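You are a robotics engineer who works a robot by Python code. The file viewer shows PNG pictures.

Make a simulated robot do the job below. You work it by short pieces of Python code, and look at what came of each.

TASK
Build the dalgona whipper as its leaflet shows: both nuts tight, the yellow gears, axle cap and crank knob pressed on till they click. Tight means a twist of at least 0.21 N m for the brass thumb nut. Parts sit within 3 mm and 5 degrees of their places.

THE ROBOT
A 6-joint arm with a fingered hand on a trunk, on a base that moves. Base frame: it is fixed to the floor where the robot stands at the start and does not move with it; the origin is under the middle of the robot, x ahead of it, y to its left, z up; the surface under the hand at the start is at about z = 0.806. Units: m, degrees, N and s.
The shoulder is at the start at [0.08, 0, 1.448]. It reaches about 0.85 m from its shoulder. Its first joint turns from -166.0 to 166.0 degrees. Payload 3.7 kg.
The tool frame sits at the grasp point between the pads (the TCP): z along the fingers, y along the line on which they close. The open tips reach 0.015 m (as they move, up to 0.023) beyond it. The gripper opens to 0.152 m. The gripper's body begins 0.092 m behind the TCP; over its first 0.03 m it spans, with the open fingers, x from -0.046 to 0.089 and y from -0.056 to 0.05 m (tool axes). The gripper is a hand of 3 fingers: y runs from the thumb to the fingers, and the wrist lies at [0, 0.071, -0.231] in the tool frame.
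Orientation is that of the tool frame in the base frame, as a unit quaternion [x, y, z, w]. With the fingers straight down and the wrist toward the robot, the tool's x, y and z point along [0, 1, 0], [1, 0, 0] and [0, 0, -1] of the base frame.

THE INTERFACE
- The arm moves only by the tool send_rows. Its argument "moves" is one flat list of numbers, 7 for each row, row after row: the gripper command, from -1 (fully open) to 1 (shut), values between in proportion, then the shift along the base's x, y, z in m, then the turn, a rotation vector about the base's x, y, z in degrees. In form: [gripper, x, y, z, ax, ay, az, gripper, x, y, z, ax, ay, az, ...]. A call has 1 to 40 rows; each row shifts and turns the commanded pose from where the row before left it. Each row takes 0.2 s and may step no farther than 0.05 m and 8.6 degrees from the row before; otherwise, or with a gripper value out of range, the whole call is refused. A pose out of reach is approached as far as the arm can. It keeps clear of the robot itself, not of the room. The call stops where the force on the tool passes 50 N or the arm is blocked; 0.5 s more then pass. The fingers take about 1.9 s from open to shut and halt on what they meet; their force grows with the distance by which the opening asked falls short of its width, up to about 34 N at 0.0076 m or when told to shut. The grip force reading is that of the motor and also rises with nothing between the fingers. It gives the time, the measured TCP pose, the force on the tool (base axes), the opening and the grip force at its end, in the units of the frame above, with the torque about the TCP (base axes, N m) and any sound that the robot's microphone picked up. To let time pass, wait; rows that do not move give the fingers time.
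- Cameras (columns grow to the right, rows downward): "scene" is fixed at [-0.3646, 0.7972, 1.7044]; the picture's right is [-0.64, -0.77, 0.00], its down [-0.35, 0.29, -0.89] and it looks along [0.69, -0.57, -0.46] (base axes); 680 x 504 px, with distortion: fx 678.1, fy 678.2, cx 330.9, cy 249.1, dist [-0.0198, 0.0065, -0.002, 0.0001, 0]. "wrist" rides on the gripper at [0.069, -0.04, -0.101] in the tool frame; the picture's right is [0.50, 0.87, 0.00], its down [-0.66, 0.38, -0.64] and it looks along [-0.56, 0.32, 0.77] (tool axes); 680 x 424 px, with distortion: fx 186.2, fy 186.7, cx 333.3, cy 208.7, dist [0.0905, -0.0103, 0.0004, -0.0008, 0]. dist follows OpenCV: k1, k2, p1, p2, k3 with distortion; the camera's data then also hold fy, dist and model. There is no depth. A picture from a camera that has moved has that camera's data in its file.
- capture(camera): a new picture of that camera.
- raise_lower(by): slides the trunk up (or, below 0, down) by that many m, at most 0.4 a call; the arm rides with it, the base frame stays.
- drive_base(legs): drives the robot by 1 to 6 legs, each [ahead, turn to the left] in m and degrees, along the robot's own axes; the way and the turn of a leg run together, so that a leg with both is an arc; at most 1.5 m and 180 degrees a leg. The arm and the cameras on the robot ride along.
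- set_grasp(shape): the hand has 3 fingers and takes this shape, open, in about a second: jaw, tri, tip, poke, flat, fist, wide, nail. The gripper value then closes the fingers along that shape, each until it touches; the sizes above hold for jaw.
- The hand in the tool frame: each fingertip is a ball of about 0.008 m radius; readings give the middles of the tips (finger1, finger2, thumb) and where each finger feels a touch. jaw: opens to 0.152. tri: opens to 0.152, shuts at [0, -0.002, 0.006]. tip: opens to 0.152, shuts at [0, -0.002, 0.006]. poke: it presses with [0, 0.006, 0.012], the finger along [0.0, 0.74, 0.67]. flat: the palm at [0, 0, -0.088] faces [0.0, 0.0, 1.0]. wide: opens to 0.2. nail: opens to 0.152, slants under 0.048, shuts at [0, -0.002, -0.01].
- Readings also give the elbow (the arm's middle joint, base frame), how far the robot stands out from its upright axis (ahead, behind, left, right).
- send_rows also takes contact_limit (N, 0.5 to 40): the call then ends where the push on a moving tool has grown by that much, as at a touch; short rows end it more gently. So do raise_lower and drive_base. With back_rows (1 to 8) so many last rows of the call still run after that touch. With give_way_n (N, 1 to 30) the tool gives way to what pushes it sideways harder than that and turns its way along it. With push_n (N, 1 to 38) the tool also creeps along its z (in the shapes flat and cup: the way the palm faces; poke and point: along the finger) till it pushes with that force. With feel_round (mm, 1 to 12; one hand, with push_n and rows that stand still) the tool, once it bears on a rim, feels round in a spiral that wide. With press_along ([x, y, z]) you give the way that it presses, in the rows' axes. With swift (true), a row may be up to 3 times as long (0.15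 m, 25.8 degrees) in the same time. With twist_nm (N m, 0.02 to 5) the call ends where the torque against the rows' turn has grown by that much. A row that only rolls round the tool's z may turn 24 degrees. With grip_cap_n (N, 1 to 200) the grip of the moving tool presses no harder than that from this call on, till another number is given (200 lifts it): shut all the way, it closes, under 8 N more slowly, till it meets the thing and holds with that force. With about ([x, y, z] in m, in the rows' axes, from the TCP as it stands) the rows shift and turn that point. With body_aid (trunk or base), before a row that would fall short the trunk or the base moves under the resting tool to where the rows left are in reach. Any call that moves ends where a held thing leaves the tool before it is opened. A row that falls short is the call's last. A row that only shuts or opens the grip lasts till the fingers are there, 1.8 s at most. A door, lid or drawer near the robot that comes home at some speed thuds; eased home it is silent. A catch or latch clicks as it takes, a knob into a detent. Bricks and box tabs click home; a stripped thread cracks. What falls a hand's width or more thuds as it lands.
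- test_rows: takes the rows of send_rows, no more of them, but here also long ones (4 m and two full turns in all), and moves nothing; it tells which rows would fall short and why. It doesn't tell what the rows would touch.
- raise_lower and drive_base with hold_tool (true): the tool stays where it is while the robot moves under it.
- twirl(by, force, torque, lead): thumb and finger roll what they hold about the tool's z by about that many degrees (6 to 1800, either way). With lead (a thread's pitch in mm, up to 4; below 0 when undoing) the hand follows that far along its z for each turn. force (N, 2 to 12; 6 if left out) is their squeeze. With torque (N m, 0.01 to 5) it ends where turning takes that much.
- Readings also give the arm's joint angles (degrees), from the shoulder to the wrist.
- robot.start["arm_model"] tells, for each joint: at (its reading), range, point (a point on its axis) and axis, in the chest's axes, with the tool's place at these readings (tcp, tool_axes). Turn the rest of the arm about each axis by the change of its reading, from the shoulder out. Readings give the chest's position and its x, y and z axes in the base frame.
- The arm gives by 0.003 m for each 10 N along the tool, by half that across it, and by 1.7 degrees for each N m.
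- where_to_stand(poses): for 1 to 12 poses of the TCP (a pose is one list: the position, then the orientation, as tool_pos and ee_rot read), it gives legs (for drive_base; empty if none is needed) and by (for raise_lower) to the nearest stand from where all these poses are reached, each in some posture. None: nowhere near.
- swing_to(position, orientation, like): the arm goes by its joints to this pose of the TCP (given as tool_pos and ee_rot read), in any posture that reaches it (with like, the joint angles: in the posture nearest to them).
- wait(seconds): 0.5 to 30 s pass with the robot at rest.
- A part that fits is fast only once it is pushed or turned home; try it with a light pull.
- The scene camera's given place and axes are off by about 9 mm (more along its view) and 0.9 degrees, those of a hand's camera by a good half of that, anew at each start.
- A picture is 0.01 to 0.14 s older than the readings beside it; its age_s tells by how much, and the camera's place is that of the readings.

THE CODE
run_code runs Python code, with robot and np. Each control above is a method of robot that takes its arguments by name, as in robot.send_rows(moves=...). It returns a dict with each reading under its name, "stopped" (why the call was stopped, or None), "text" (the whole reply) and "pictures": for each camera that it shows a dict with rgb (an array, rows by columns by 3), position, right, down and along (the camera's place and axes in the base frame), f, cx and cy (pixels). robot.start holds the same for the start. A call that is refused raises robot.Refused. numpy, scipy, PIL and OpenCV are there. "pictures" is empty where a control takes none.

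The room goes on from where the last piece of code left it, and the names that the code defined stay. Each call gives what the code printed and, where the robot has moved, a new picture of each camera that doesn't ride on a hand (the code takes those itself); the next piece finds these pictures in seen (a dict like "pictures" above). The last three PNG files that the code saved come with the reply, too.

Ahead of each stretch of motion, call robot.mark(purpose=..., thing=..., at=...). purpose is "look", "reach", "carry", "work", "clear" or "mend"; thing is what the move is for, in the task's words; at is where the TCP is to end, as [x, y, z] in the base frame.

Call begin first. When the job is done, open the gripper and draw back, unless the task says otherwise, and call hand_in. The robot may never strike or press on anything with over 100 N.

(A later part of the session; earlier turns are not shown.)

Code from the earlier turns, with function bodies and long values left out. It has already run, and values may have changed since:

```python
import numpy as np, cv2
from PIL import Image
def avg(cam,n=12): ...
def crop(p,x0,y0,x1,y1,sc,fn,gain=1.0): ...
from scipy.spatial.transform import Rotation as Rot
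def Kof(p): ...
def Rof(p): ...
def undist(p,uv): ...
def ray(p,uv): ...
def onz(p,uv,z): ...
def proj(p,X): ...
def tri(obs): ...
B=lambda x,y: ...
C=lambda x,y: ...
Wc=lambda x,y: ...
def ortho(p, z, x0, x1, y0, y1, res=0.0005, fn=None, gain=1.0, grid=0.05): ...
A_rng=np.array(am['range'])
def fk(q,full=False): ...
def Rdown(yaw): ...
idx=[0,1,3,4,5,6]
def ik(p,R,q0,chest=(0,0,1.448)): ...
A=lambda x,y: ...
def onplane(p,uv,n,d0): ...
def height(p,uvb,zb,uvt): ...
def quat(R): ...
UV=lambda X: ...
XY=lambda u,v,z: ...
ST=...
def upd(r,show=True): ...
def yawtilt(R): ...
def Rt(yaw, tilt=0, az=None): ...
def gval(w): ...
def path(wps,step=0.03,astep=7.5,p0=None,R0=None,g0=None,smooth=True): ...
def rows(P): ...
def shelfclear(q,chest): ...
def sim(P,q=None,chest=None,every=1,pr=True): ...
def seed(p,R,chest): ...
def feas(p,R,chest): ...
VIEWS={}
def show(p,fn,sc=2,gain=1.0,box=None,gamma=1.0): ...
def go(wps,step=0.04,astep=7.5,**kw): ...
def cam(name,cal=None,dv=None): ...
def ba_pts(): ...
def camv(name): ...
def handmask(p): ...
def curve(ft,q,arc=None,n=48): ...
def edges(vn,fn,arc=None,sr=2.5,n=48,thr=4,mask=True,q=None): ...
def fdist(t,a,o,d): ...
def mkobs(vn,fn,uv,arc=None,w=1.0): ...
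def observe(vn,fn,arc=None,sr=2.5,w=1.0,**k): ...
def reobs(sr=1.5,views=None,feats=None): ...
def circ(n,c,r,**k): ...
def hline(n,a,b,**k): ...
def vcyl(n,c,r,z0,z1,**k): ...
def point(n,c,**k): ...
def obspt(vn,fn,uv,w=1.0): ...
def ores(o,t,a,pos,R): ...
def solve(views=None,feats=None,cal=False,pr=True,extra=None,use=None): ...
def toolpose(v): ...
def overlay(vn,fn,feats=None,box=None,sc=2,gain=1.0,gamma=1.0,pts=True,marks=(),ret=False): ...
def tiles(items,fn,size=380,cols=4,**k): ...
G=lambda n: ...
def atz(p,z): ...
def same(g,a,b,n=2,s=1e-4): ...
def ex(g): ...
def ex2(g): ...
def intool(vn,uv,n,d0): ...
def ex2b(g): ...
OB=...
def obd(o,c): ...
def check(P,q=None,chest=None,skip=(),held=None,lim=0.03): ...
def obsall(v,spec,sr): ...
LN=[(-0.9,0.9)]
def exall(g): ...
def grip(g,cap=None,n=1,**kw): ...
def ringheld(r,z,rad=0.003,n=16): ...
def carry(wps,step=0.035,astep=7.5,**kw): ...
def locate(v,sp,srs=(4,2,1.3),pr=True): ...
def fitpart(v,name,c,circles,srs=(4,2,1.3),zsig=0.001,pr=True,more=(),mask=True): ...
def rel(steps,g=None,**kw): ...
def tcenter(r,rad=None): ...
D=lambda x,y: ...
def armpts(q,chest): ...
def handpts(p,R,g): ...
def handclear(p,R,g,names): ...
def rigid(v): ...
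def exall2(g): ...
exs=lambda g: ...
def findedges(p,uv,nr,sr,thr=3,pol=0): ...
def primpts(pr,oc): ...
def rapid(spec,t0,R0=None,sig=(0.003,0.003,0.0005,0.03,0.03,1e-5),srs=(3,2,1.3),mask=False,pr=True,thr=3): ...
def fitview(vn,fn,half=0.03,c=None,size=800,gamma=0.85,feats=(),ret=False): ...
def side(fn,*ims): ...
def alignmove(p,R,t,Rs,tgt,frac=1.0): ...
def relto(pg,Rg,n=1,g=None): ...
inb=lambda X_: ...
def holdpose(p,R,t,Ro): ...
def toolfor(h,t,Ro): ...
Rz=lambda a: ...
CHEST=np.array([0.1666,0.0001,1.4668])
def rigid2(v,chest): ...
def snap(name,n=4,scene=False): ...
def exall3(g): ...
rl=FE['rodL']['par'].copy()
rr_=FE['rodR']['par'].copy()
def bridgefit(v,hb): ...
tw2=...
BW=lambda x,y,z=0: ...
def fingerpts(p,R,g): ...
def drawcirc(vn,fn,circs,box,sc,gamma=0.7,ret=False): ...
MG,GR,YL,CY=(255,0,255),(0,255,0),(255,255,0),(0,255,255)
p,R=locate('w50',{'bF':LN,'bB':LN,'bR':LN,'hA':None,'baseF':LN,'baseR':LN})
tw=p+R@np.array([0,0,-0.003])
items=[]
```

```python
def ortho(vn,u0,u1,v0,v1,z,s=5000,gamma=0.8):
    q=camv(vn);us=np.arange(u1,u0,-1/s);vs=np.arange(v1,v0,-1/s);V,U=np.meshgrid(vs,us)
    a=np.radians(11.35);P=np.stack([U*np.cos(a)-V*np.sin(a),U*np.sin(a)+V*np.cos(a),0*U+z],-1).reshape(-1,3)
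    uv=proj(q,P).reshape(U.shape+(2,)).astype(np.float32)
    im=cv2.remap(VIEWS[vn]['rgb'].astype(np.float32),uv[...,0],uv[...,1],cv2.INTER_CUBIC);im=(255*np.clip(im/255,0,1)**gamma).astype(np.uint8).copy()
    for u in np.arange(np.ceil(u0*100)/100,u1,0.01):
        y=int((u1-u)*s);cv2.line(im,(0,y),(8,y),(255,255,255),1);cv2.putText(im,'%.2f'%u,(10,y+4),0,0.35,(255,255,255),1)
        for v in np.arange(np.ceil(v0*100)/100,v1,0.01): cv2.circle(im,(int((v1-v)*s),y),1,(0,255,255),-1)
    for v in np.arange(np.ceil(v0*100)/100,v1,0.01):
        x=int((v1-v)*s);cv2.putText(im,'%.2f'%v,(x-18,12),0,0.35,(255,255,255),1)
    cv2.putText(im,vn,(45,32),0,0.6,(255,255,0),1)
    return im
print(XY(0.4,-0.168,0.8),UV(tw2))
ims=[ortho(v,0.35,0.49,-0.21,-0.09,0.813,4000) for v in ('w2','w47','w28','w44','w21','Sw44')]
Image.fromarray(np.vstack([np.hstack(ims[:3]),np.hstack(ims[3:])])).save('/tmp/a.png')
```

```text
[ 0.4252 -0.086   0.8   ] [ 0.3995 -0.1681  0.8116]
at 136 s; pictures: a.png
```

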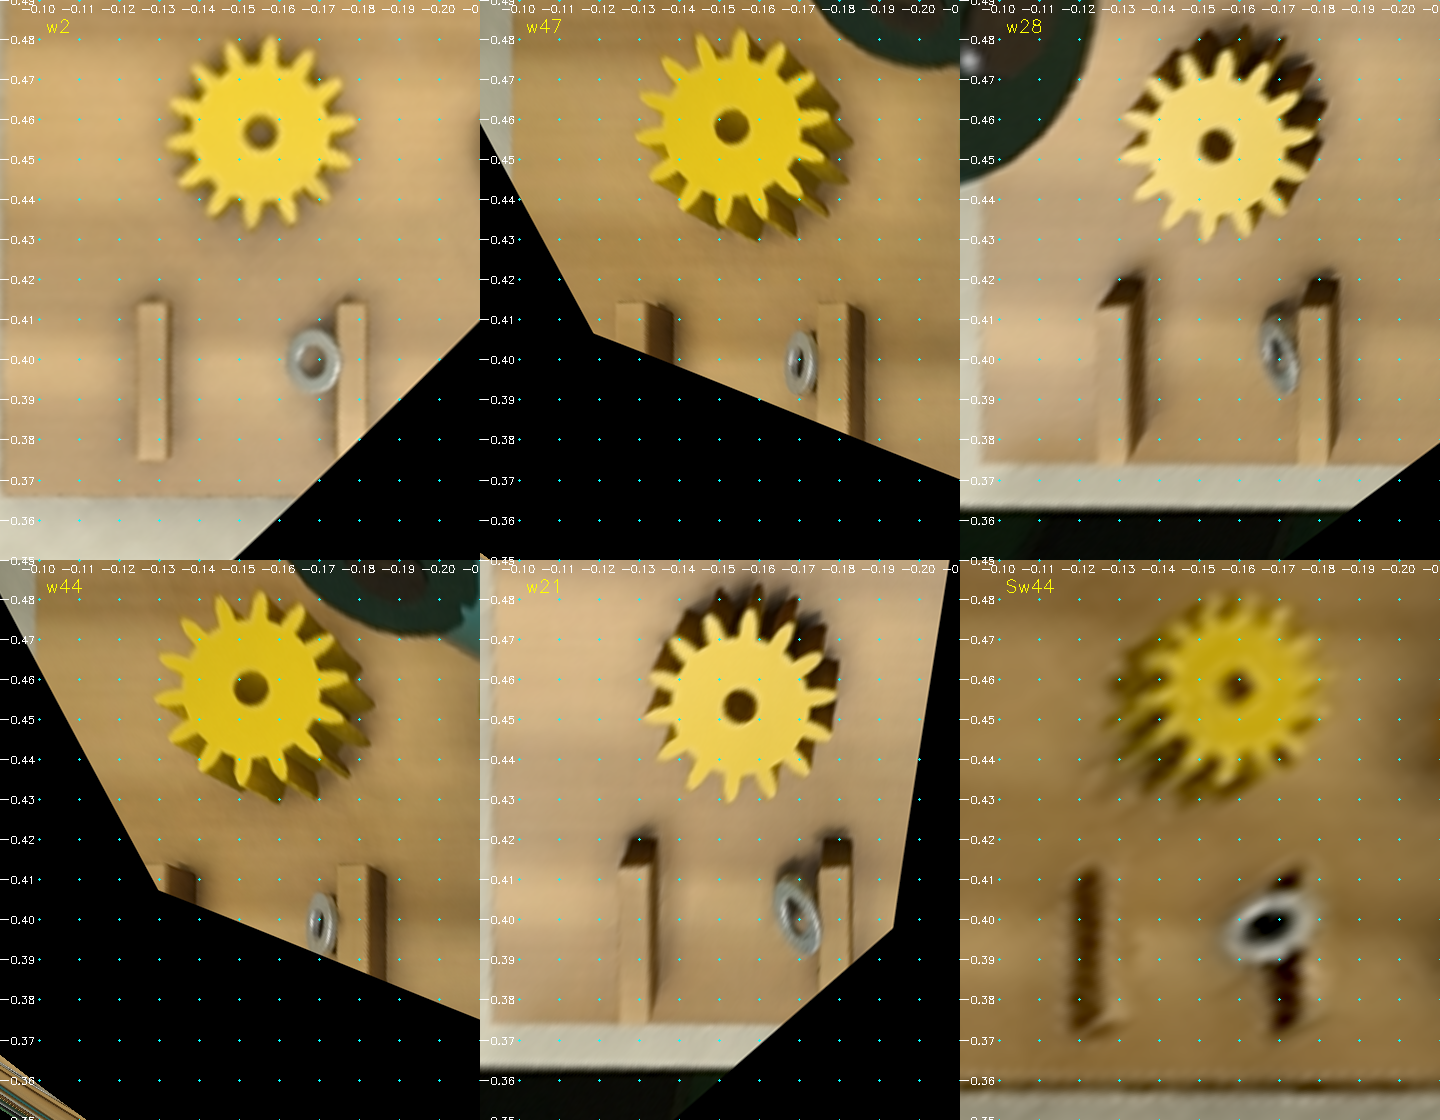

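```python
OB['rail1']=('b',0.375,0.414,-0.182,-0.1745,0.813);OB['rail2']=('b',0.375,0.414,-0.132,-0.1245,0.813)
pin0=XY(0.515,-0.138,0)
nrm=np.array(XY(0,np.sin(np.radians(35)),np.cos(np.radians(35))))
ball=np.array(tw2)+0.0067*nrm;print(ball,UV(ball))
def tipoff(w,k=0):
    r=0.008+w/2;a=np.radians((30,150,270)[k]);return np.array([r*np.cos(a),r*np.sin(a),0.006])
for k in range(3):
    d=Rt(131.35)@tipoff(0.07,k);print(k,np.degrees(np.arctan2(d[1],d[0]))%360)
for k,az in ((0,191.35),(2,311.35),(1,71.35)):
    Rd=Rt(131.35,15,az);pd=ball-Rd@tipoff(0.07,k)
    print(k,pd)
    W=[(ST['p'],None,gval(0.026)),(ST['p']+[0,0,0.03],None,gval(0.026),0.015),((0.46,0.02,0.95),Rt(131.35,4,az),gval(0.04)),(pd+[0,0,0.06],Rt(131.35,13,az),gval(0.07)),(pd+[0,0,0.012],Rd,gval(0.07)),(pd,Rd,None),(pd+XY(0.0145,0.011,-0.0035),Rd,None)]
    check(path(W,0.035),chest=CHEST,skip=[k for k in OB if k.startswith('br')]+['spR'],lim=0.012)
check(path([(XY(0.414,-0.153,0.83),Rt(131.35),gval(0.024)),(XY(0.414,-0.153,0.804),None,None)],p0=XY(0.414,-0.153,0.85),R0=Rt(131.35),g0=gval(0.024)),chest=CHEST,lim=0.012)
```

```text
[ 0.424  -0.0825  0.8171] [ 0.3995 -0.1643  0.8171]
0 191.35
1 71.35
2 311.35
0 [ 0.4632 -0.0746  0.8341]
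rows 13 joint margin (np.float64(10.0), 3, 'j6') end q [   9.  -26.  101.  -37.  -35. -113.]
   {'mat/finger': (0.0002, 13), 'rodR/finger': (0.0011, 0), 'rail1/finger': (0.0028, 12), 'table/finger': (0.0052, 13), 'yg1/finger': (0.009, 12)}
2 [ 0.3976 -0.0525  0.8341]
rows 13 joint margin (np.float64(10.0), 3, 'j6') end q [  12.  -22.  105.  -16.  -64. -138.]
   {'mat/finger': (0.0002, 13), 'rodR/finger': (0.0011, 0), 'rail1/finger': (0.0029, 12), 'table/finger': (0.0052, 13), 'yg1/finger': (0.0064, 13)}
1 [ 0.4112 -0.1203  0.8341]
rows 14 joint margin (np.float64(10.0), 3, 'j6') end q [  -1.  -22.   99.  -50.  -60. -116.]
   {'mat/finger': (0.0002, 14), 'rodR/finger': (0.0011, 0), 'rail1/finger': (0.0027, 13), 'table/finger': (0.0052, 14), 'nut1/finger': (0.0069, 14), 'yg1/finger': (0.007, 14), 'rail2/finger': (0.0095, 14)}
rows 2 joint margin (np.float64(37.9), 0, 'j4') end q [   6.  -23.   97.  -35.  -49. -120.]
   {'mat/finger': (0.001, 2), 'yg1/finger': (0.0021, 2), 'rail2/finger': (0.0027, 2), 'rail1/finger': (0.0029, 2), 'table/finger': (0.006, 2), 'nut2/finger': (0.0094, 2)}
at 136 s; pictures: none, as the robot has not moved
```

```python
robot.mark(purpose='clear',thing='washer',at=[0.4623,0.0857,0.954])
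r=rel([(0,0,0),(0,0,0.012),(0,0,0.018)],g=gval(0.026))
snap('w51',scene=True);p,R=locate('w51',{'bF':LN,'bB':LN,'bR':LN,'hA':None,'baseF':LN,'baseR':LN})
drawcirc('w51','/tmp/a.png',[((rr_[0],rr_[1],0.926),0.008,MG),((rr_[0],rr_[1],0.942),0.004,YL)],(300,150,374,224),11)
az=191.35;Rd=Rt(131.35,15,az);pd=ball-Rd@tipoff(0.07,0)
robot.mark(purpose='reach',thing='second washer',at=list(pd))
r=go([((0.463,0.02,0.95),Rt(131.35,4,az),gval(0.04)),(pd+[0,0,0.06],Rt(131.35,13,az),gval(0.07)),(pd+[0,0,0.015],Rd,gval(0.07),0.025)],0.035)
print(r['fingertips'])
snap('w52',scene=True);overlay('w52','/tmp/b.png',['matF','tabF','baseR','matR'],None,2,marks=[tw2])
```

```text
t 138.0 p [0.4605 0.0857 0.9528] yaw 129.88 tilt 0.00 F [0.2, 0.7, -0.1] T [-0.01, 0.0, 0.0] w 0.0258 gf 0.1 q [-39.8, -12.3, 0.0, 122.5, -41.8, -105.3, -103.5] STOP: None
   > joints allow a turn about the tool's z of: [10.0, -50.0]
w51 dtool mm [0.1 0.5 0.1] deg [ 0.05 -0.03  0.03] sd [0.3 0.2 0.2]
   {'bF': (31, 0.62), 'bB': (31, 0.31), 'bR': (37, 0.1), 'hA': (45, 0.17), 'baseF': (23, 0.19), 'baseR': (43, 0.1)}
   tool [0.4603 0.0866 0.9529] yaw 129.96 tilt 0.04 z axis [ 0.0004  0.0006 -1.    ]
t 139.2 p [0.4633 0.0176 0.9496] yaw 131.37 tilt 4.18 F [1.9, -0.8, 0.8] T [0.02, 0.01, 0.04] w 0.048 gf 0.0 q [-23.7, -21.8, 0.0, 128.1, -38.7, -88.1, -111.5] STOP: None
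   > out of reach, approached as far as the arm can: row 3 (row 3: the arm would meet the robot's body; short by 0.025 m and 2.0 degrees)
   > joints allow a turn about the tool's z of: [40.0, 0.0]
[[0.0276, 0.0161, -0.0101], [-0.0276, 0.0163, -0.0102], [-0.0001, -0.0314, -0.0097]]
at 139 s; pictures: scene, a.png, b.png
```

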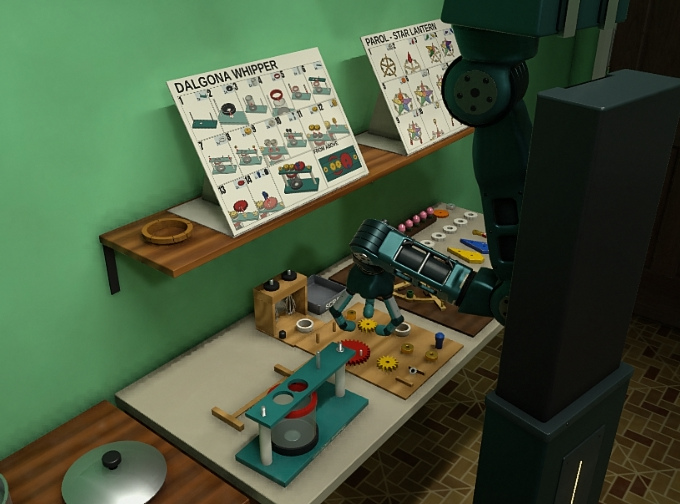

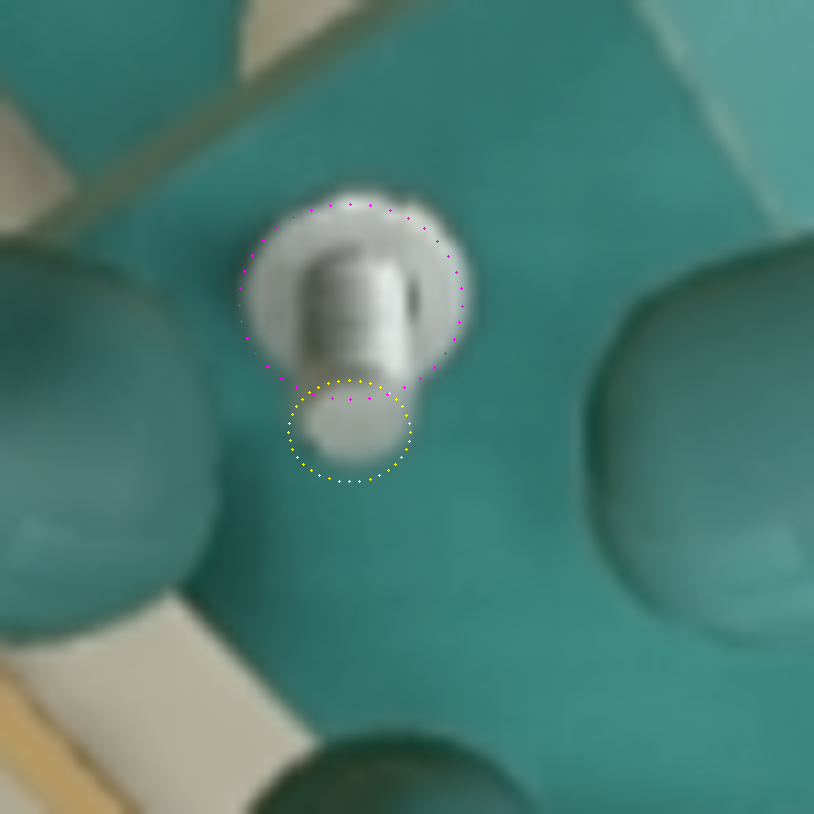

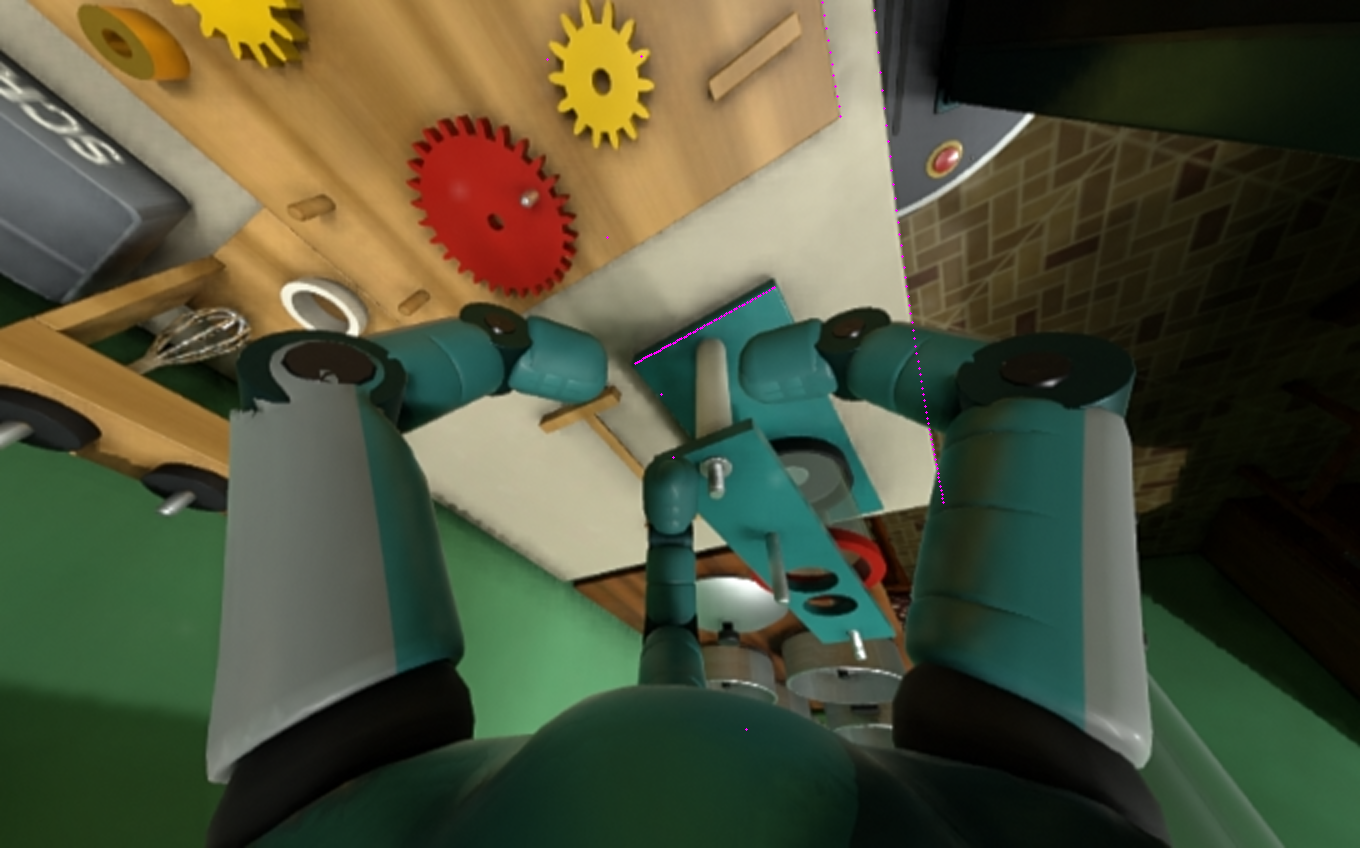

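```python
ST['g']=gval(0.048)
def test(W,step=0.035,astep=7.5,full=False):
    P=path(W,step,astep)
    try:
        r=robot.test_rows(moves=rows(P)); t=r['text']
    except robot.Refused as e: t='REFUSED '+str(e)
    print(len(P)-1,'rows:',t if full else t[:330]); return t
pg=XY(0.414,-0.153,0.804)
for psi in (131.35,125,120,11.35,20,30,40):
    print(psi)
    test([((0.48,-0.03,0.89),Rt((psi+131)/2),None),(pg+[0,0,0.04],Rt(psi),None),(pg,Rt(psi),None)])
```

```text
131.35
8 rows: would fall short: row 5, 6 (row 5: the arm would meet the robot's body; short by 0.007 m and 0.0 degrees; no clear posture reaches the last pose from here; it does with the base 0.1 m ahead and 0.0 to the left; it does with the tool turned by [-15.0, 1.0, 0.0] degrees about the base axes; with body_aid the robot looks for a plac
125
8 rows: would fall short: row 6 (row 6: the arm would meet the robot's body; short by 0.02 m and 1.0 degrees; another posture of the arm reaches the last pose; with body_aid the robot looks for a place from which the rows are in reach)
fingertips at the last pose, as now bent (base frame): [[0.407, -0.072, 0.815], [0.452, -0.04, 0.815],
120
8 rows: would fall short: row 6 (row 6: the arm would meet the robot's body; short by 0.009 m and 1.0 degrees; another posture of the arm reaches the last pose; with body_aid the robot looks for a place from which the rows are in reach)
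fingertips at the last pose, as now bent (base frame): [[0.406, -0.069, 0.815], [0.454, -0.042, 0.815
11.35
19 rows: would fall short: row 11, 12, 13, 14, 15, 16, 17 (row 11: joint 5 at its end (1 is at the shoulder); short by 0.006 m and 6.0 degrees; another posture of the arm reaches the last pose; with body_aid the robot looks for a place from which the rows are in reach)
fingertips at the last pose, as now bent (base frame): [[0.448, -0.04
20
18 rows: would fall short: row 12, 13, 14, 15, 16 (row 12: joint 5 at its end (1 is at the shoulder); short by 0.006 m and 5.0 degrees; another posture of the arm reaches the last pose; with body_aid the robot looks for a place from which the rows are in reach)
fingertips at the last pose, as now bent (base frame): [[0.444, -0.039, 0.815
30
16 rows: would fall short: row 12, 13, 14 (row 12: joint 5 at its end (1 is at the shoulder); short by 0.004 m and 4.0 degrees; another posture of the arm reaches the last pose; with body_aid the robot looks for a place from which the rows are in reach)
fingertips at the last pose, as now bent (base frame): [[0.438, -0.038, 0.815], [0.46
40
16 rows: every row is in reach
fingertips at the last pose, as now bent (base frame): [[0.433, -0.038, 0.815], [0.468, -0.081, 0.815], [0.413, -0.09, 0.815]]
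at 139 s; pictures: scene
```

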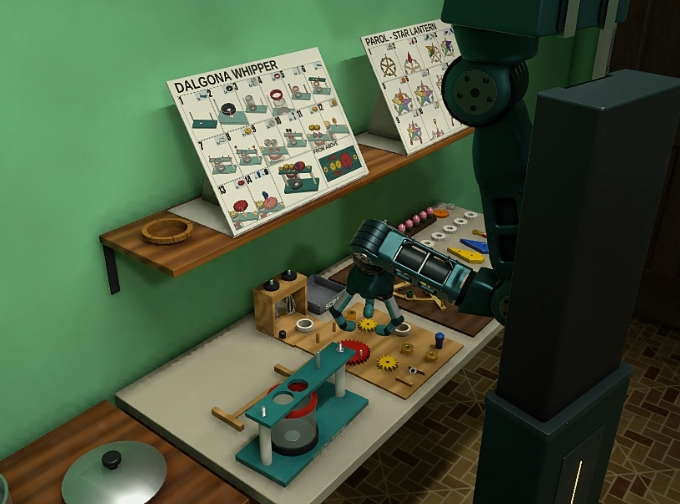

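```python
print(A_rng[idx])
for psi in (11.35,20,30,40,120,131.35):
    for dz in (0,0.02,0.04):
        P=path([((0.48,-0.03,0.89),Rt((psi+131)/2),None),(pg+[0,0,0.04],Rt(psi),None),(pg+[0,0,dz],Rt(psi),None)],0.035)
        q=ST['q'].copy()
        for p_,R_,g_ in P: q,e=ik(p_,R_,q,CHEST)
        print(psi,dz,q[idx].round(1),round(e,3))
print(ST['last']['elbow'])
t=test([((0.48,-0.03,0.89),Rt((11.35+131)/2),None),(pg+[0,0,0.04],Rt(11.35),None),(pg,Rt(11.35),None)],full=True)
t=test([((0.48,-0.03,0.89),Rt(131),None),(pg+[0,0,0.04],Rt(131.35),None),(pg,Rt(131.35),None)],full=True)
```

```text
[[-164.  164.]
 [ -66.  124.]
 [   2.  147.]
 [-164.  164.]
 [-115.   55.]
 [-172.  172.]]
11.35 0 [  12.    -3.2   81.   -16.2 -114.5  -25.2] 0.0
11.35 0.02 [  12.    -4.2   86.7  -16.9 -119.   -26.6] 0.0
11.35 0.04 [  12.    -5.    91.9  -17.7 -123.2  -28.2] 0.0
20 0 [   9.9   -4.    81.8  -20.3 -112.6  -31.8] 0.0
20 0.02 [   9.9   -5.1   87.5  -21.  -116.9  -33.6] 0.0
20 0.04 [   9.9   -5.8   92.7  -21.9 -121.   -35.5] 0.0
30 0 [   7.6   -5.1   83.   -24.6 -109.7  -39.3] 0.0
30 0.02 [   7.6   -6.2   88.6  -25.4 -113.8  -41.4] 0.0
30 0.04 [   7.6   -7.    93.8  -26.3 -117.8  -43.5] 0.0
40 0 [   5.5   -6.5   84.4  -28.5 -106.3  -46.6] 0.0
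40 0.02 [   5.5   -7.6   90.   -29.2 -110.2  -48.9] 0.0
40 0.04 [   5.5   -8.3   95.1  -30.1 -114.1  -51.2] 0.0
120 0 [   2.8  -21.    96.1  -39.7  -57.8 -106.2] 0.0
120 0.02 [   2.8  -22.2  101.5  -38.1  -61.  -109.3] 0.0
120 0.04 [   2.8  -23.1  106.6  -36.8  -64.3 -112.1] 0.0
131.35 0 [   6.3  -22.7   97.2  -35.3  -48.5 -119.9] 0.0
131.35 0.02 [   6.3  -23.9  102.5  -33.4  -51.9 -123. ] 0.0
131.35 0.04 [   6.3  -24.9  107.6  -31.7  -55.4 -125.7] 0.0
[0.1591, -0.0369, 1.1371]
19 rows: would fall short: row 11, 12, 13, 14, 15, 16, 17 (row 11: joint 5 at its end (1 is at the shoulder); short by 0.006 m and 6.0 degrees; another posture of the arm reaches the last pose; with body_aid the robot looks for a place from which the rows are in reach)
fingertips at the last pose, as now bent (base frame): [[0.448, -0.04, 0.815], [0.459, -0.094, 0.815], [0.407, -0.076, 0.815]]
8 rows: would fall short: row 5, 6 (row 5: the arm would meet the robot's body; short by 0.007 m and 0.0 degrees; no clear posture reaches the last pose from here; it does with the base 0.1 m ahead and 0.0 to the left; it does with the tool turned by [-15.0, 1.0, 0.0] degrees about the base axes; with body_aid the robot looks for a place from which the rows are in reach)
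fingertips at the last pose, as now bent (base frame): [[0.407, -0.075, 0.815], [0.448, -0.039, 0.815], [0.459, -0.093, 0.816]]
at 139 s; pictures: scene
```

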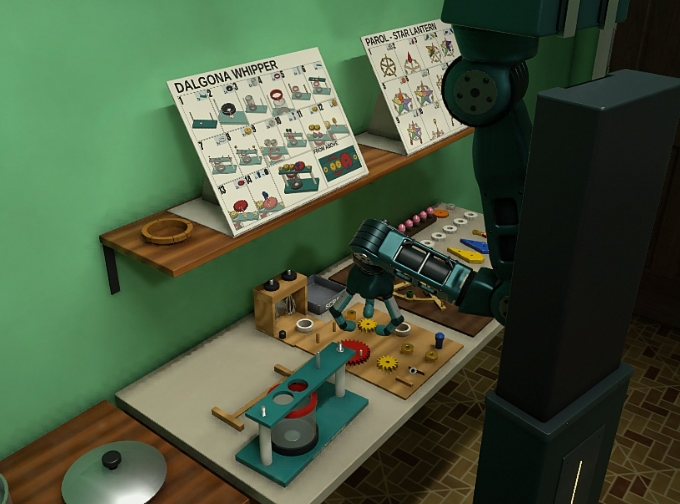

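```python
az=191.35;Rd=Rt(11.35,15,az);pd=ball-Rd@tipoff(0.07,2);print(pd)
W1=[((0.485,-0.04,0.905),Rt(75,11,az),gval(0.06)),(pd+[0,0,0.04],Rt(25,15,az),gval(0.07)),(pd+[0,0,0.015],Rd,gval(0.07))]
W2=[(pd,Rd,None),(pd+XY(0.0145,0.011,-0.0035),Rd,None),(pg+[0.005,0,0.04],Rt(11.35,11,az),gval(0.04)),(pg+[0,0,0.02],Rt(11.35,6.5,az),gval(0.022)),(pg,Rt(11.35,1.5,az),None)]
W3=[(pg+[0,0,0.016],Rt(11.35,5,az),1.0),(pg+[0,0,0.05],Rt(45,7,az),1.0),((0.49,0.0,0.91),Rt(100,3,az),1.0),((0.51,0.10,0.97),Rt(135),1.0),((0.46,0.25,0.975),Rt(160),1.0),((rl[0],rl[1],0.95),Rt(170),1.0)]
test(W1+W2,full=True);check(path(W1+W2,0.035),chest=CHEST,lim=0.012)
test(W1+W2+W3,0.2,30,full=True);check(path(W1+W2+W3,0.035),chest=CHEST,lim=0.012)
```

```text
[ 0.4632 -0.0746  0.8341]
23 rows: every row is in reach
fingertips at the last pose, as now bent (base frame): [[0.448, -0.04, 0.815], [0.459, -0.094, 0.815], [0.406, -0.076, 0.814]]
rows 23 joint margin (np.float64(0.9), 21, 'j6') end q [  12.   -4.   82.  -16. -113.  -26.]
   {'mat/finger': (0.0002, 19), 'yg1/finger': (0.0021, 23), 'rail2/finger': (0.0024, 23), 'rail1/finger': (0.0026, 23), 'table/finger': (0.0052, 19), 'nut2/finger': (0.0107, 23)}
19 rows: every row is in reach
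fingertips at the last pose, as now bent (base frame): [[0.385, 0.283, 0.961], [0.395, 0.337, 0.961], [0.437, 0.301, 0.961]]
rows 50 joint margin (np.float64(0.7), 24, 'j6') end q [ -75.    6.  102.  -41. -101. -106.]
   {'mat/finger': (0.0002, 19), 'yg1/finger': (0.0021, 23), 'rail2/finger': (0.0024, 23), 'rail1/finger': (0.0026, 23), 'table/finger': (0.0052, 19), 'nut2/finger': (0.0107, 23), 'rodL/finger': (0.0113, 50)}
at 139 s; pictures: scene
```

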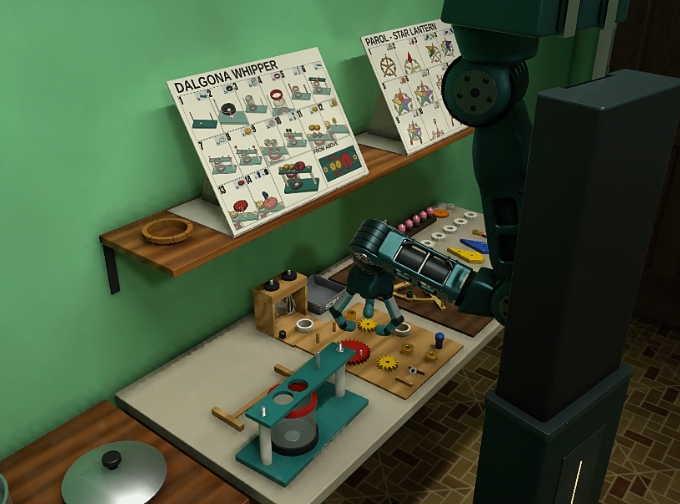

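```python
robot.mark(purpose='reach',thing='second washer',at=list(pd))
r=go(W1,0.035)
print(r['fingertips'])
snap('w53',scene=True);overlay('w53','/tmp/b.png',['matF','tabF','baseR','matR'],None,2,marks=[tw2])
```

```text
t 143.1 p [ 0.4621 -0.0746  0.8505] yaw 11.06 tilt 14.87 F [0.0, -0.2, 0.0] T [0.06, 0.02, -0.01] w 0.0704 gf 0.0 q [18.3, -10.2, 0.0, 100.6, -12.9, -112.1, -32.0] STOP: None
   > joints allow a turn about the tool's z of: [10.0, -70.0]
[[0.0387, 0.0219, 0.005], [-0.0381, 0.0217, 0.0046], [0.0002, -0.0446, 0.0053]]
at 143 s; pictures: scene, b.png
```

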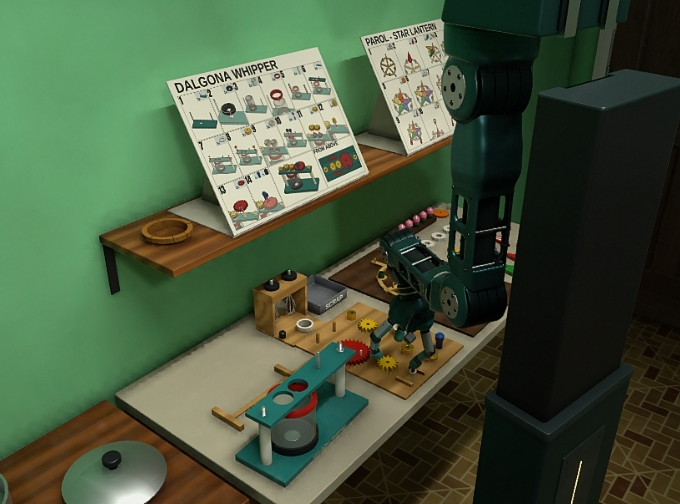

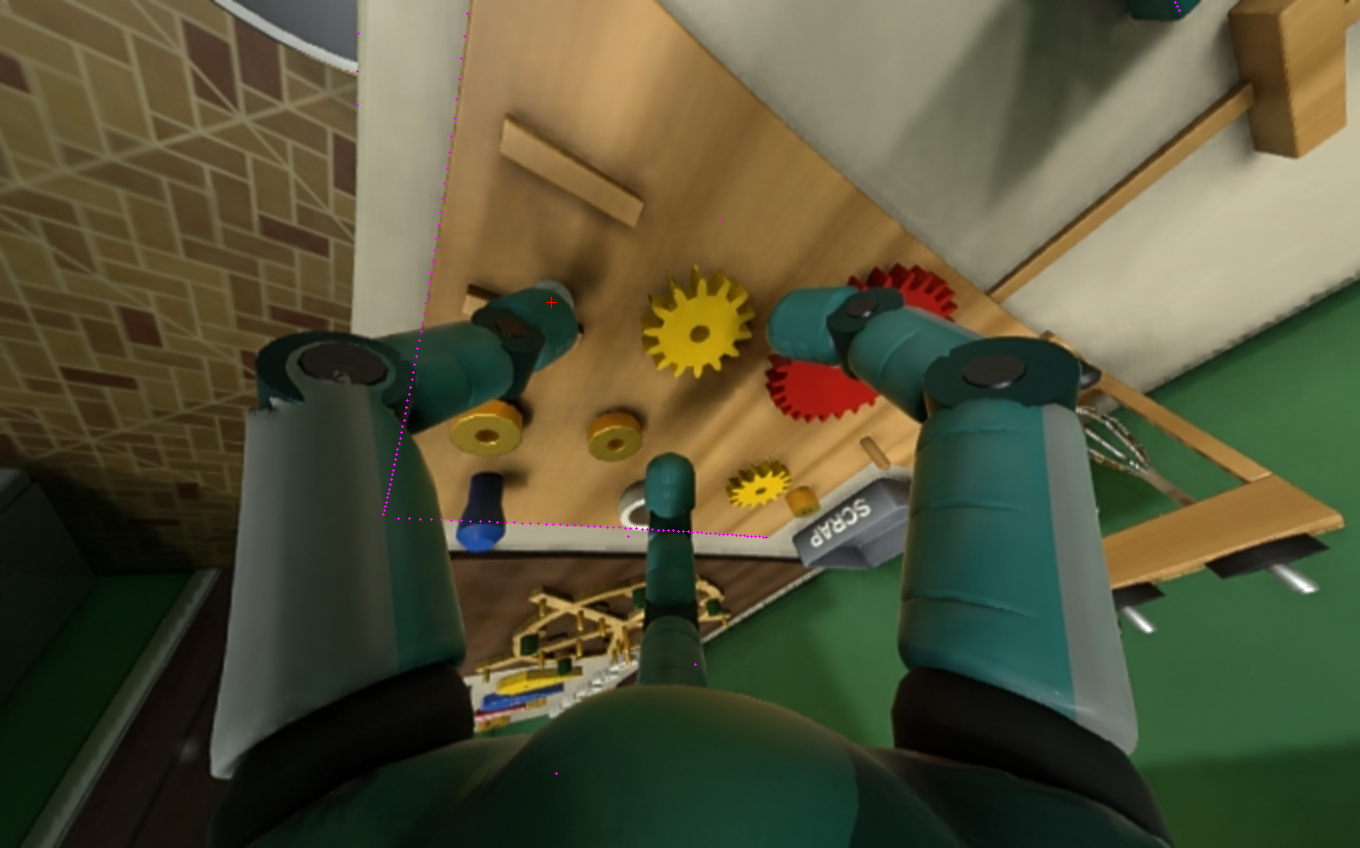

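```python
p,R=locate('w53',{'matF':LN,'tabF':LN,'matR':LN})
tip=p+R@np.array(ST['last']['fingertips'][2]);print(tip,UV(tip),UV(ball))
ims=[ortho('w53',0.35,0.49,-0.21,-0.09,z,5000) for z in (0.813,0.816)]
side('/tmp/a.png',*ims)
Rw=Rot.from_rotvec(-np.radians(35)*np.array(XY(1,0,0))).as_matrix();print(Rw[:,2],nrm)
drawcirc('w53','/tmp/b.png',[(tw2,0.008,MG,Rw),(tw2,0.0044,MG,Rw)],(240,115,320,195),10)
```

```text
w53 dtool mm [-0.1  0.  -0.1] deg [ 0.01 -0.01  0.01] sd [0.2 0.4 0.3]
   {'matF': (16, 0.11), 'matR': (33, 0.17)}
   tool [ 0.4619 -0.0752  0.8504] yaw 11.10 tilt 14.93 z axis [ 0.2525  0.0512 -0.9662]
[ 0.4209 -0.0831  0.8338] [ 0.3963 -0.1643  0.8338] [ 0.3995 -0.1643  0.8171]
[-0.1129  0.5624  0.8192] [-0.1129  0.5624  0.8192]
at 143 s; pictures: a.png, b.png
```

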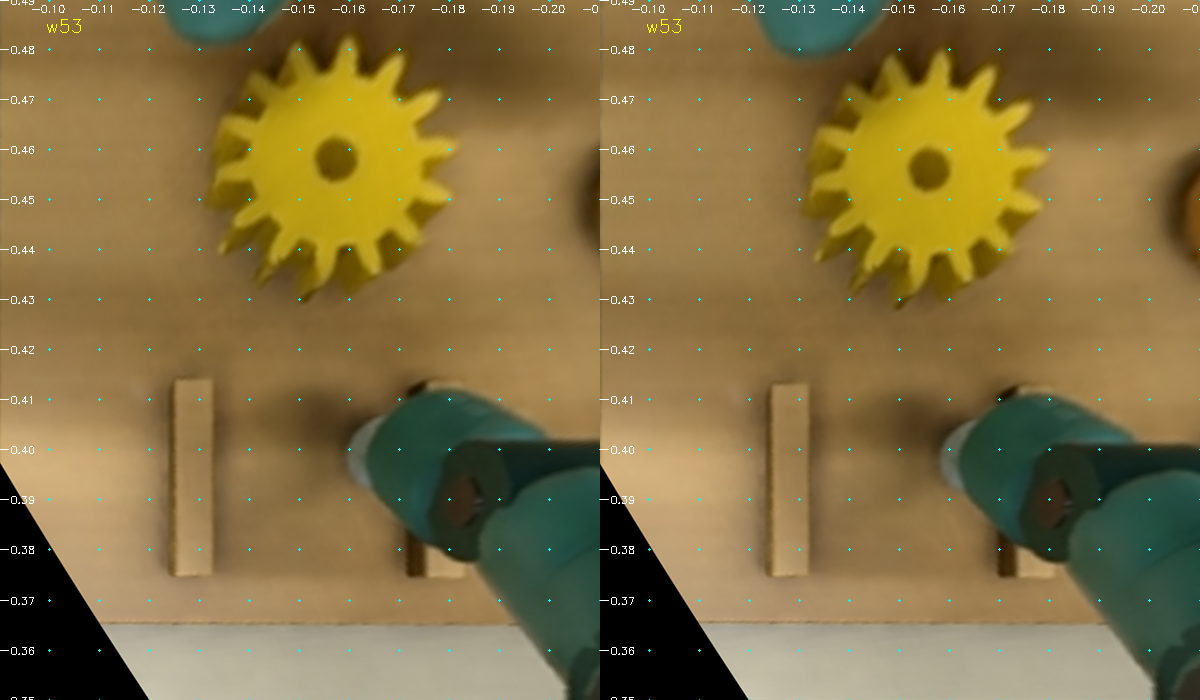

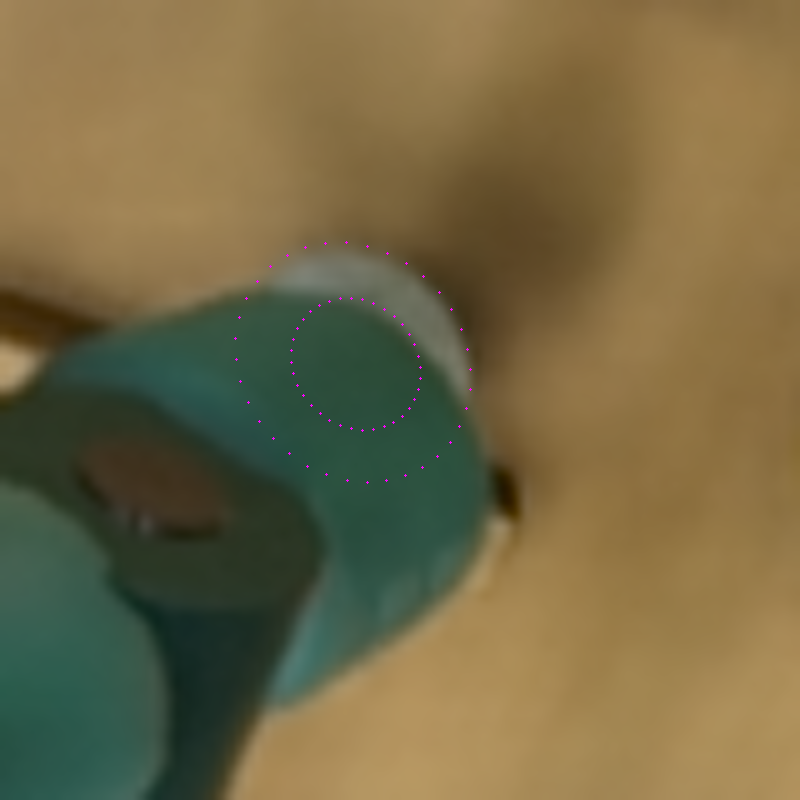

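```python
robot.mark(purpose='work',thing='second washer',at=list(pd+XY(0.0145,0.011,-0.0035)))
d=ball-tip
r=rel([(d[0],d[1],-0.009),(0,0,-0.005),(0,0,-0.003),(0,0,-0.003),(0,0,-0.002)],contact_limit=2.0)
snap('w54');p,R=locate('w54',{'matF':LN,'matR':LN})
tip=p+R@np.array(ST['last']['fingertips'][2]);print(UV(tip), [UV(p+R@np.array(x)) for x in r.get('touch',[]) if x])
drawcirc('w54','/tmp/b.png',[(tw2,0.008,MG,Rw),(tw2,0.0044,MG,Rw)],(230,115,330,215),8)
```

```text
t 144.6 p [ 0.4662 -0.0732  0.8338] yaw 11.29 tilt 14.87 F [0.7, 0.0, 0.7] T [-0.01, 0.08, -0.02] w 0.0702 gf 0.0 q [17.6, -9.0, 0.0, 96.0, -12.5, -109.0, -30.7] STOP: stopped in row 4: the force on the tool changed by as much as was asked; the commanded pose now lies on the row's line, as far along as the tool got
   > touch: [-, -, [-0.0018, -0.0467, 0.0126]]
   > joints allow a turn about the tool's z of: [180.0, -80.0]
   > stopped in row 4: the force on the tool changed by as much as was asked; the commanded pose now lies on the row's line, as far along as the tool got
w54 dtool mm [-0.1 -0.   0. ] deg [-0.    0.01  0.02] sd [0.2 0.4 0.3]
   {'matF': (13, 0.08), 'matR': (28, 0.11)}
   tool [ 0.4666 -0.074   0.8343] yaw 11.31 tilt 14.81 z axis [ 0.2502  0.0522 -0.9668]
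[ 0.4023 -0.1648  0.8181] [array([ 0.401 , -0.1662,  0.8102])]
at 145 s; pictures: scene, b.png
```

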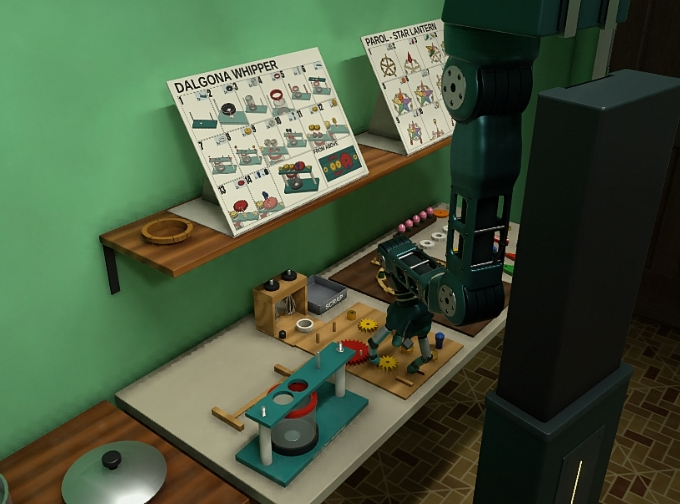

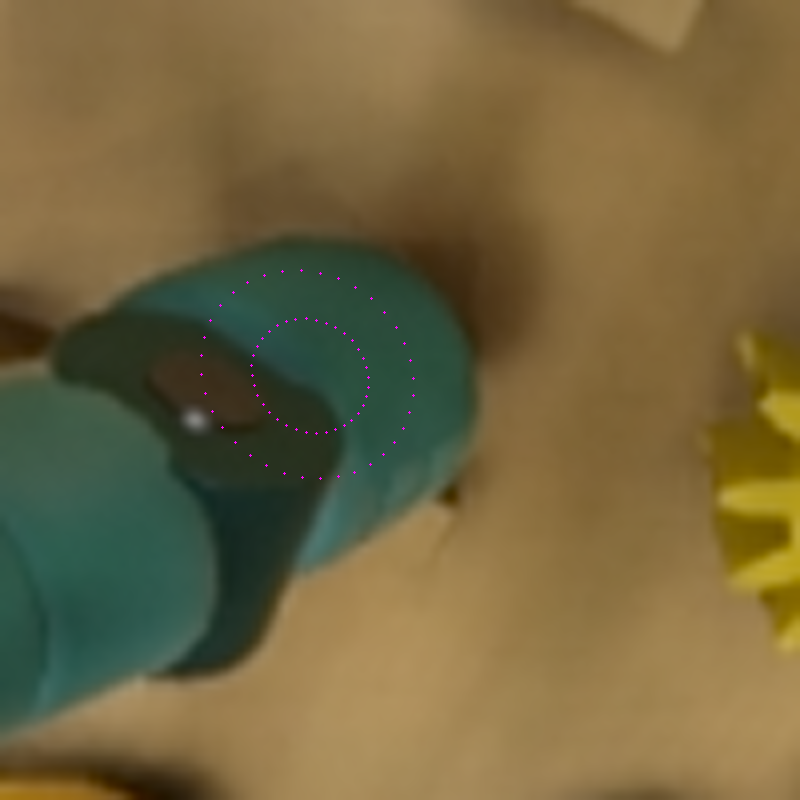

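```python
st=[XY(0.0005,0.002,-0.0015),XY(0.001,0.002,-0.0015),XY(0.0015,0.002,-0.0005),XY(0.002,0.002,0),XY(0.0025,0.002,0),XY(0.003,0.0015,0),XY(0.0025,0.0005,0),(0,0,0)]
r=rel([tuple(s) for s in st],push_n=2,press_along=[0,0,-1])
snap('w55',scene=True);p,R=locate('w55',{'matF':LN,'matR':LN})
tip=p+R@np.array(ST['last']['fingertips'][2]);print(UV(tip), [UV(p+R@np.array(x)) for x in r.get('touch',[]) if x])
side('/tmp/a.png',ortho('w55',0.35,0.49,-0.21,-0.09,0.807,5000),ortho('Sw55',0.35,0.49,-0.21,-0.09,0.807,5000))
```

```text
t 146.4 p [ 0.4762 -0.0611  0.8333] yaw 11.29 tilt 14.87 F [0.2, 0.2, 0.4] T [0.03, 0.0, 0.03] w 0.0705 gf 0.0 q [13.7, -8.0, 0.0, 94.7, -10.9, -109.3, -26.6] STOP: None
   > joints allow a turn about the tool's z of: [180.0, -90.0]
w55 dtool mm [-0.4  0.  -0.1] deg [0.02 0.02 0.01] sd [0.2 0.4 0.3]
   {'matF': (12, 0.05), 'matR': (28, 0.18)}
   tool [ 0.4768 -0.06    0.833 ] yaw 11.32 tilt 14.95 z axis [ 0.2527  0.0518 -0.9662]
[ 0.4145 -0.1523  0.8169] []
at 146 s; pictures: scene, a.png
```

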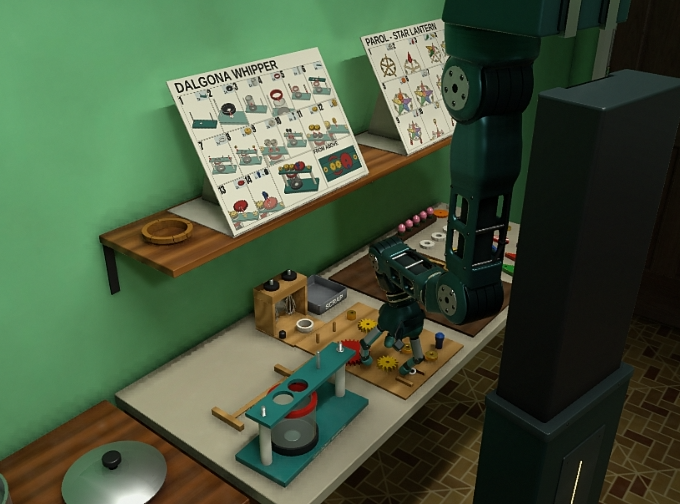

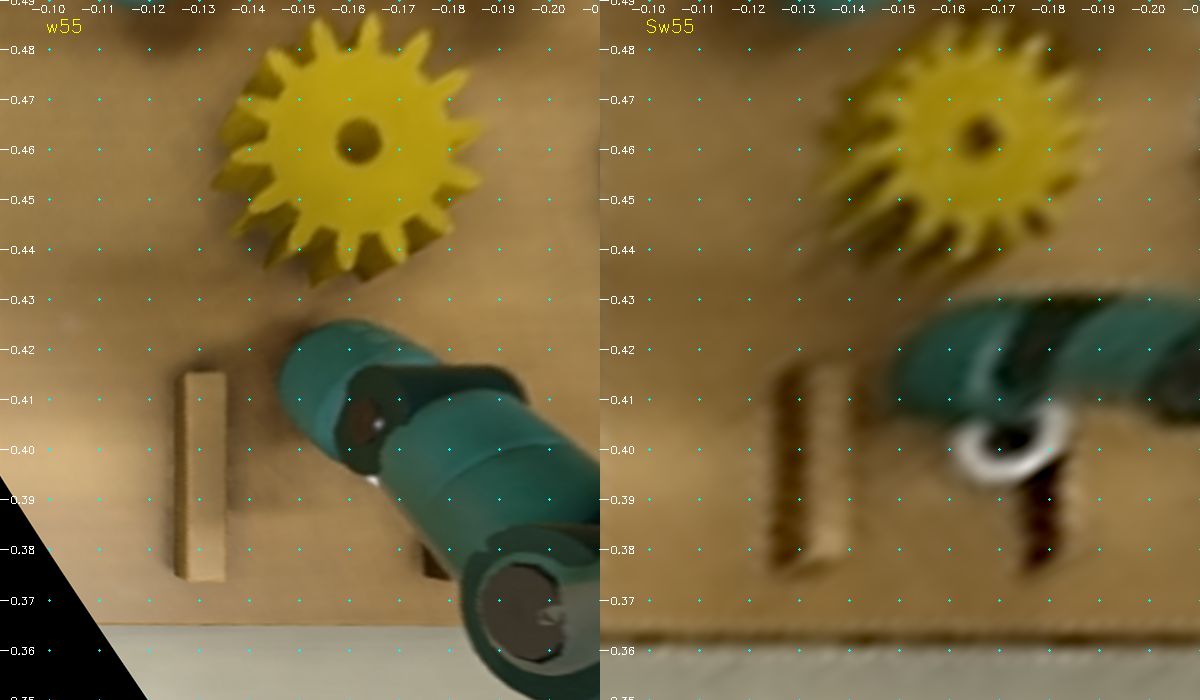

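```python
uv=proj(camv('Sw55'),np.array(tw2));x,y=int(uv[0]),int(uv[1])
ims=[drawcirc(v,None,[(tw2,0.008,MG,Rw),(tw2,0.0044,MG,Rw)],(x-20,y-20,x+20,y+20),12,ret=True) for v in ('Sw44','Sw53','Sw55')]
side('/tmp/a.png',*ims)
drawcirc('w55','/tmp/b.png',[(tw2,0.008,MG,Rw),(tw2,0.0044,MG,Rw)],(210,115,330,215),8)
```

```text
at 146 s; pictures: a.png, b.png
```

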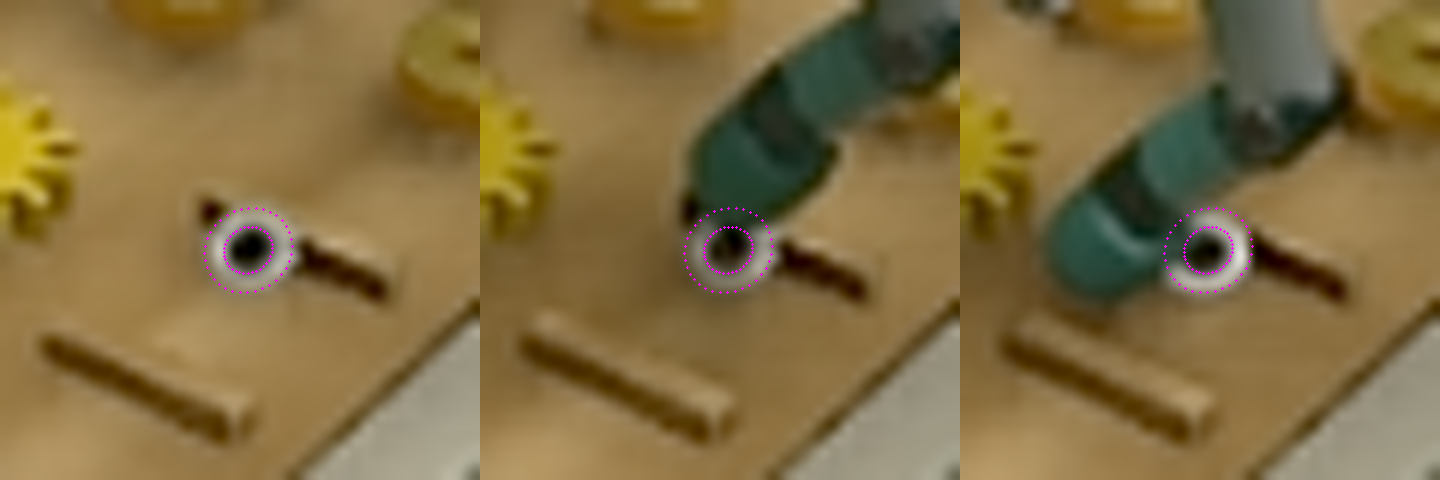

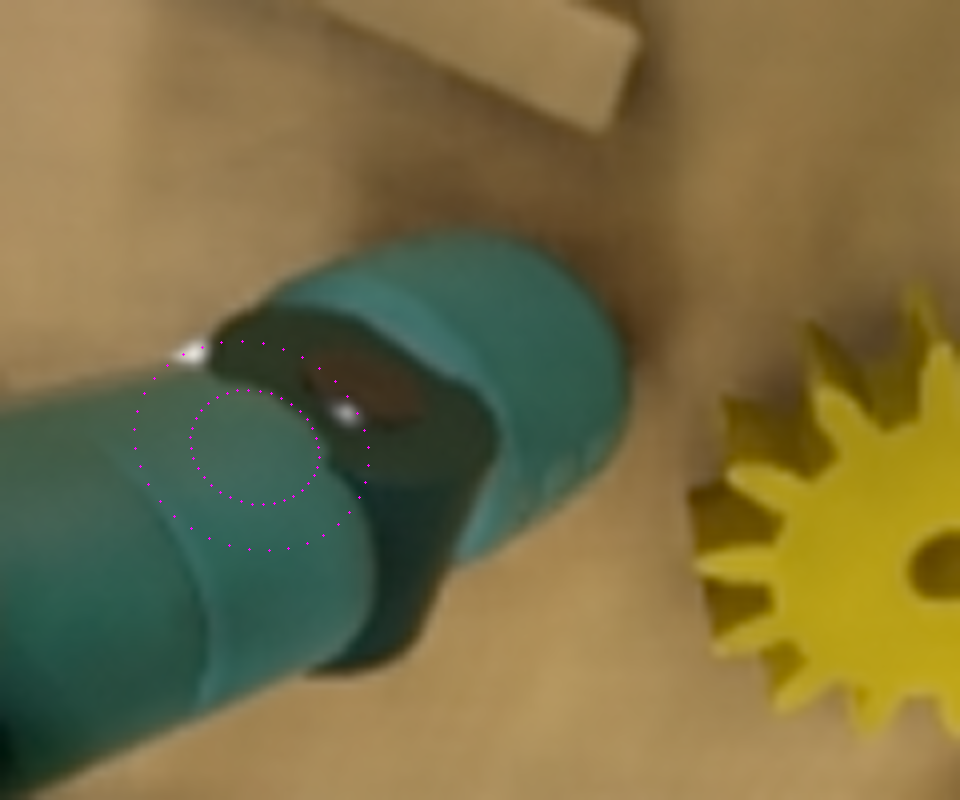

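```python
robot.mark(purpose='mend',thing='second washer',at=list(pd))
cur=UV(tip);tg=np.array([0.3995,-0.1642,0.8215])
d=tg-cur
r=rel([tuple(XY(d[0]*0.4,d[1]*0.4,d[2]+0.002)),tuple(XY(d[0]*0.6,d[1]*0.6,-0.0005)),(0,0,-0.003),(0,0,-0.002),(0,0,-0.002)],contact_limit=3.5)
snap('w56',scene=True);p,R=locate('w56',{'matF':LN,'matR':LN})
tip=p+R@np.array(ST['last']['fingertips'][2]);print(UV(tip), [UV(p+R@np.array(x)) for x in r.get('touch',[]) if x])
drawcirc('Sw56','/tmp/a.png',[(tw2,0.008,MG,Rw),(tw2,0.0044,MG,Rw)],(x-20,y-20,x+20,y+20),12)
```

```text
t 148.6 p [ 0.4648 -0.0747  0.8336] yaw 11.29 tilt 14.87 F [0.5, 0.4, 0.4] T [-0.01, 0.05, 0.0] w 0.0704 gf 0.0 q [18.0, -9.3, 0.0, 96.0, -12.6, -108.6, -31.1] STOP: stopped in row 5: the force on the tool changed by as much as was asked; the commanded pose now lies on the row's line, as far along as the tool got
   > touch: [-, -, [0.0041, -0.0463, 0.0152]]
   > joints allow a turn about the tool's z of: [180.0, -80.0]
   > stopped in row 5: the force on the tool changed by as much as was asked; the commanded pose now lies on the row's line, as far along as the tool got
w56 dtool mm [-0.5 -0.  -0.1] deg [0.01 0.01 0.01] sd [0.2 0.4 0.3]
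   {'matF': (12, 0.08), 'matR': (28, 0.14)}
   tool [ 0.464  -0.075   0.8333] yaw 11.33 tilt 14.83 z axis [ 0.2505  0.0523 -0.9667]
[ 0.3996 -0.1648  0.8176] [array([ 0.3993, -0.1607,  0.8067])]
at 149 s; pictures: scene, a.png
```

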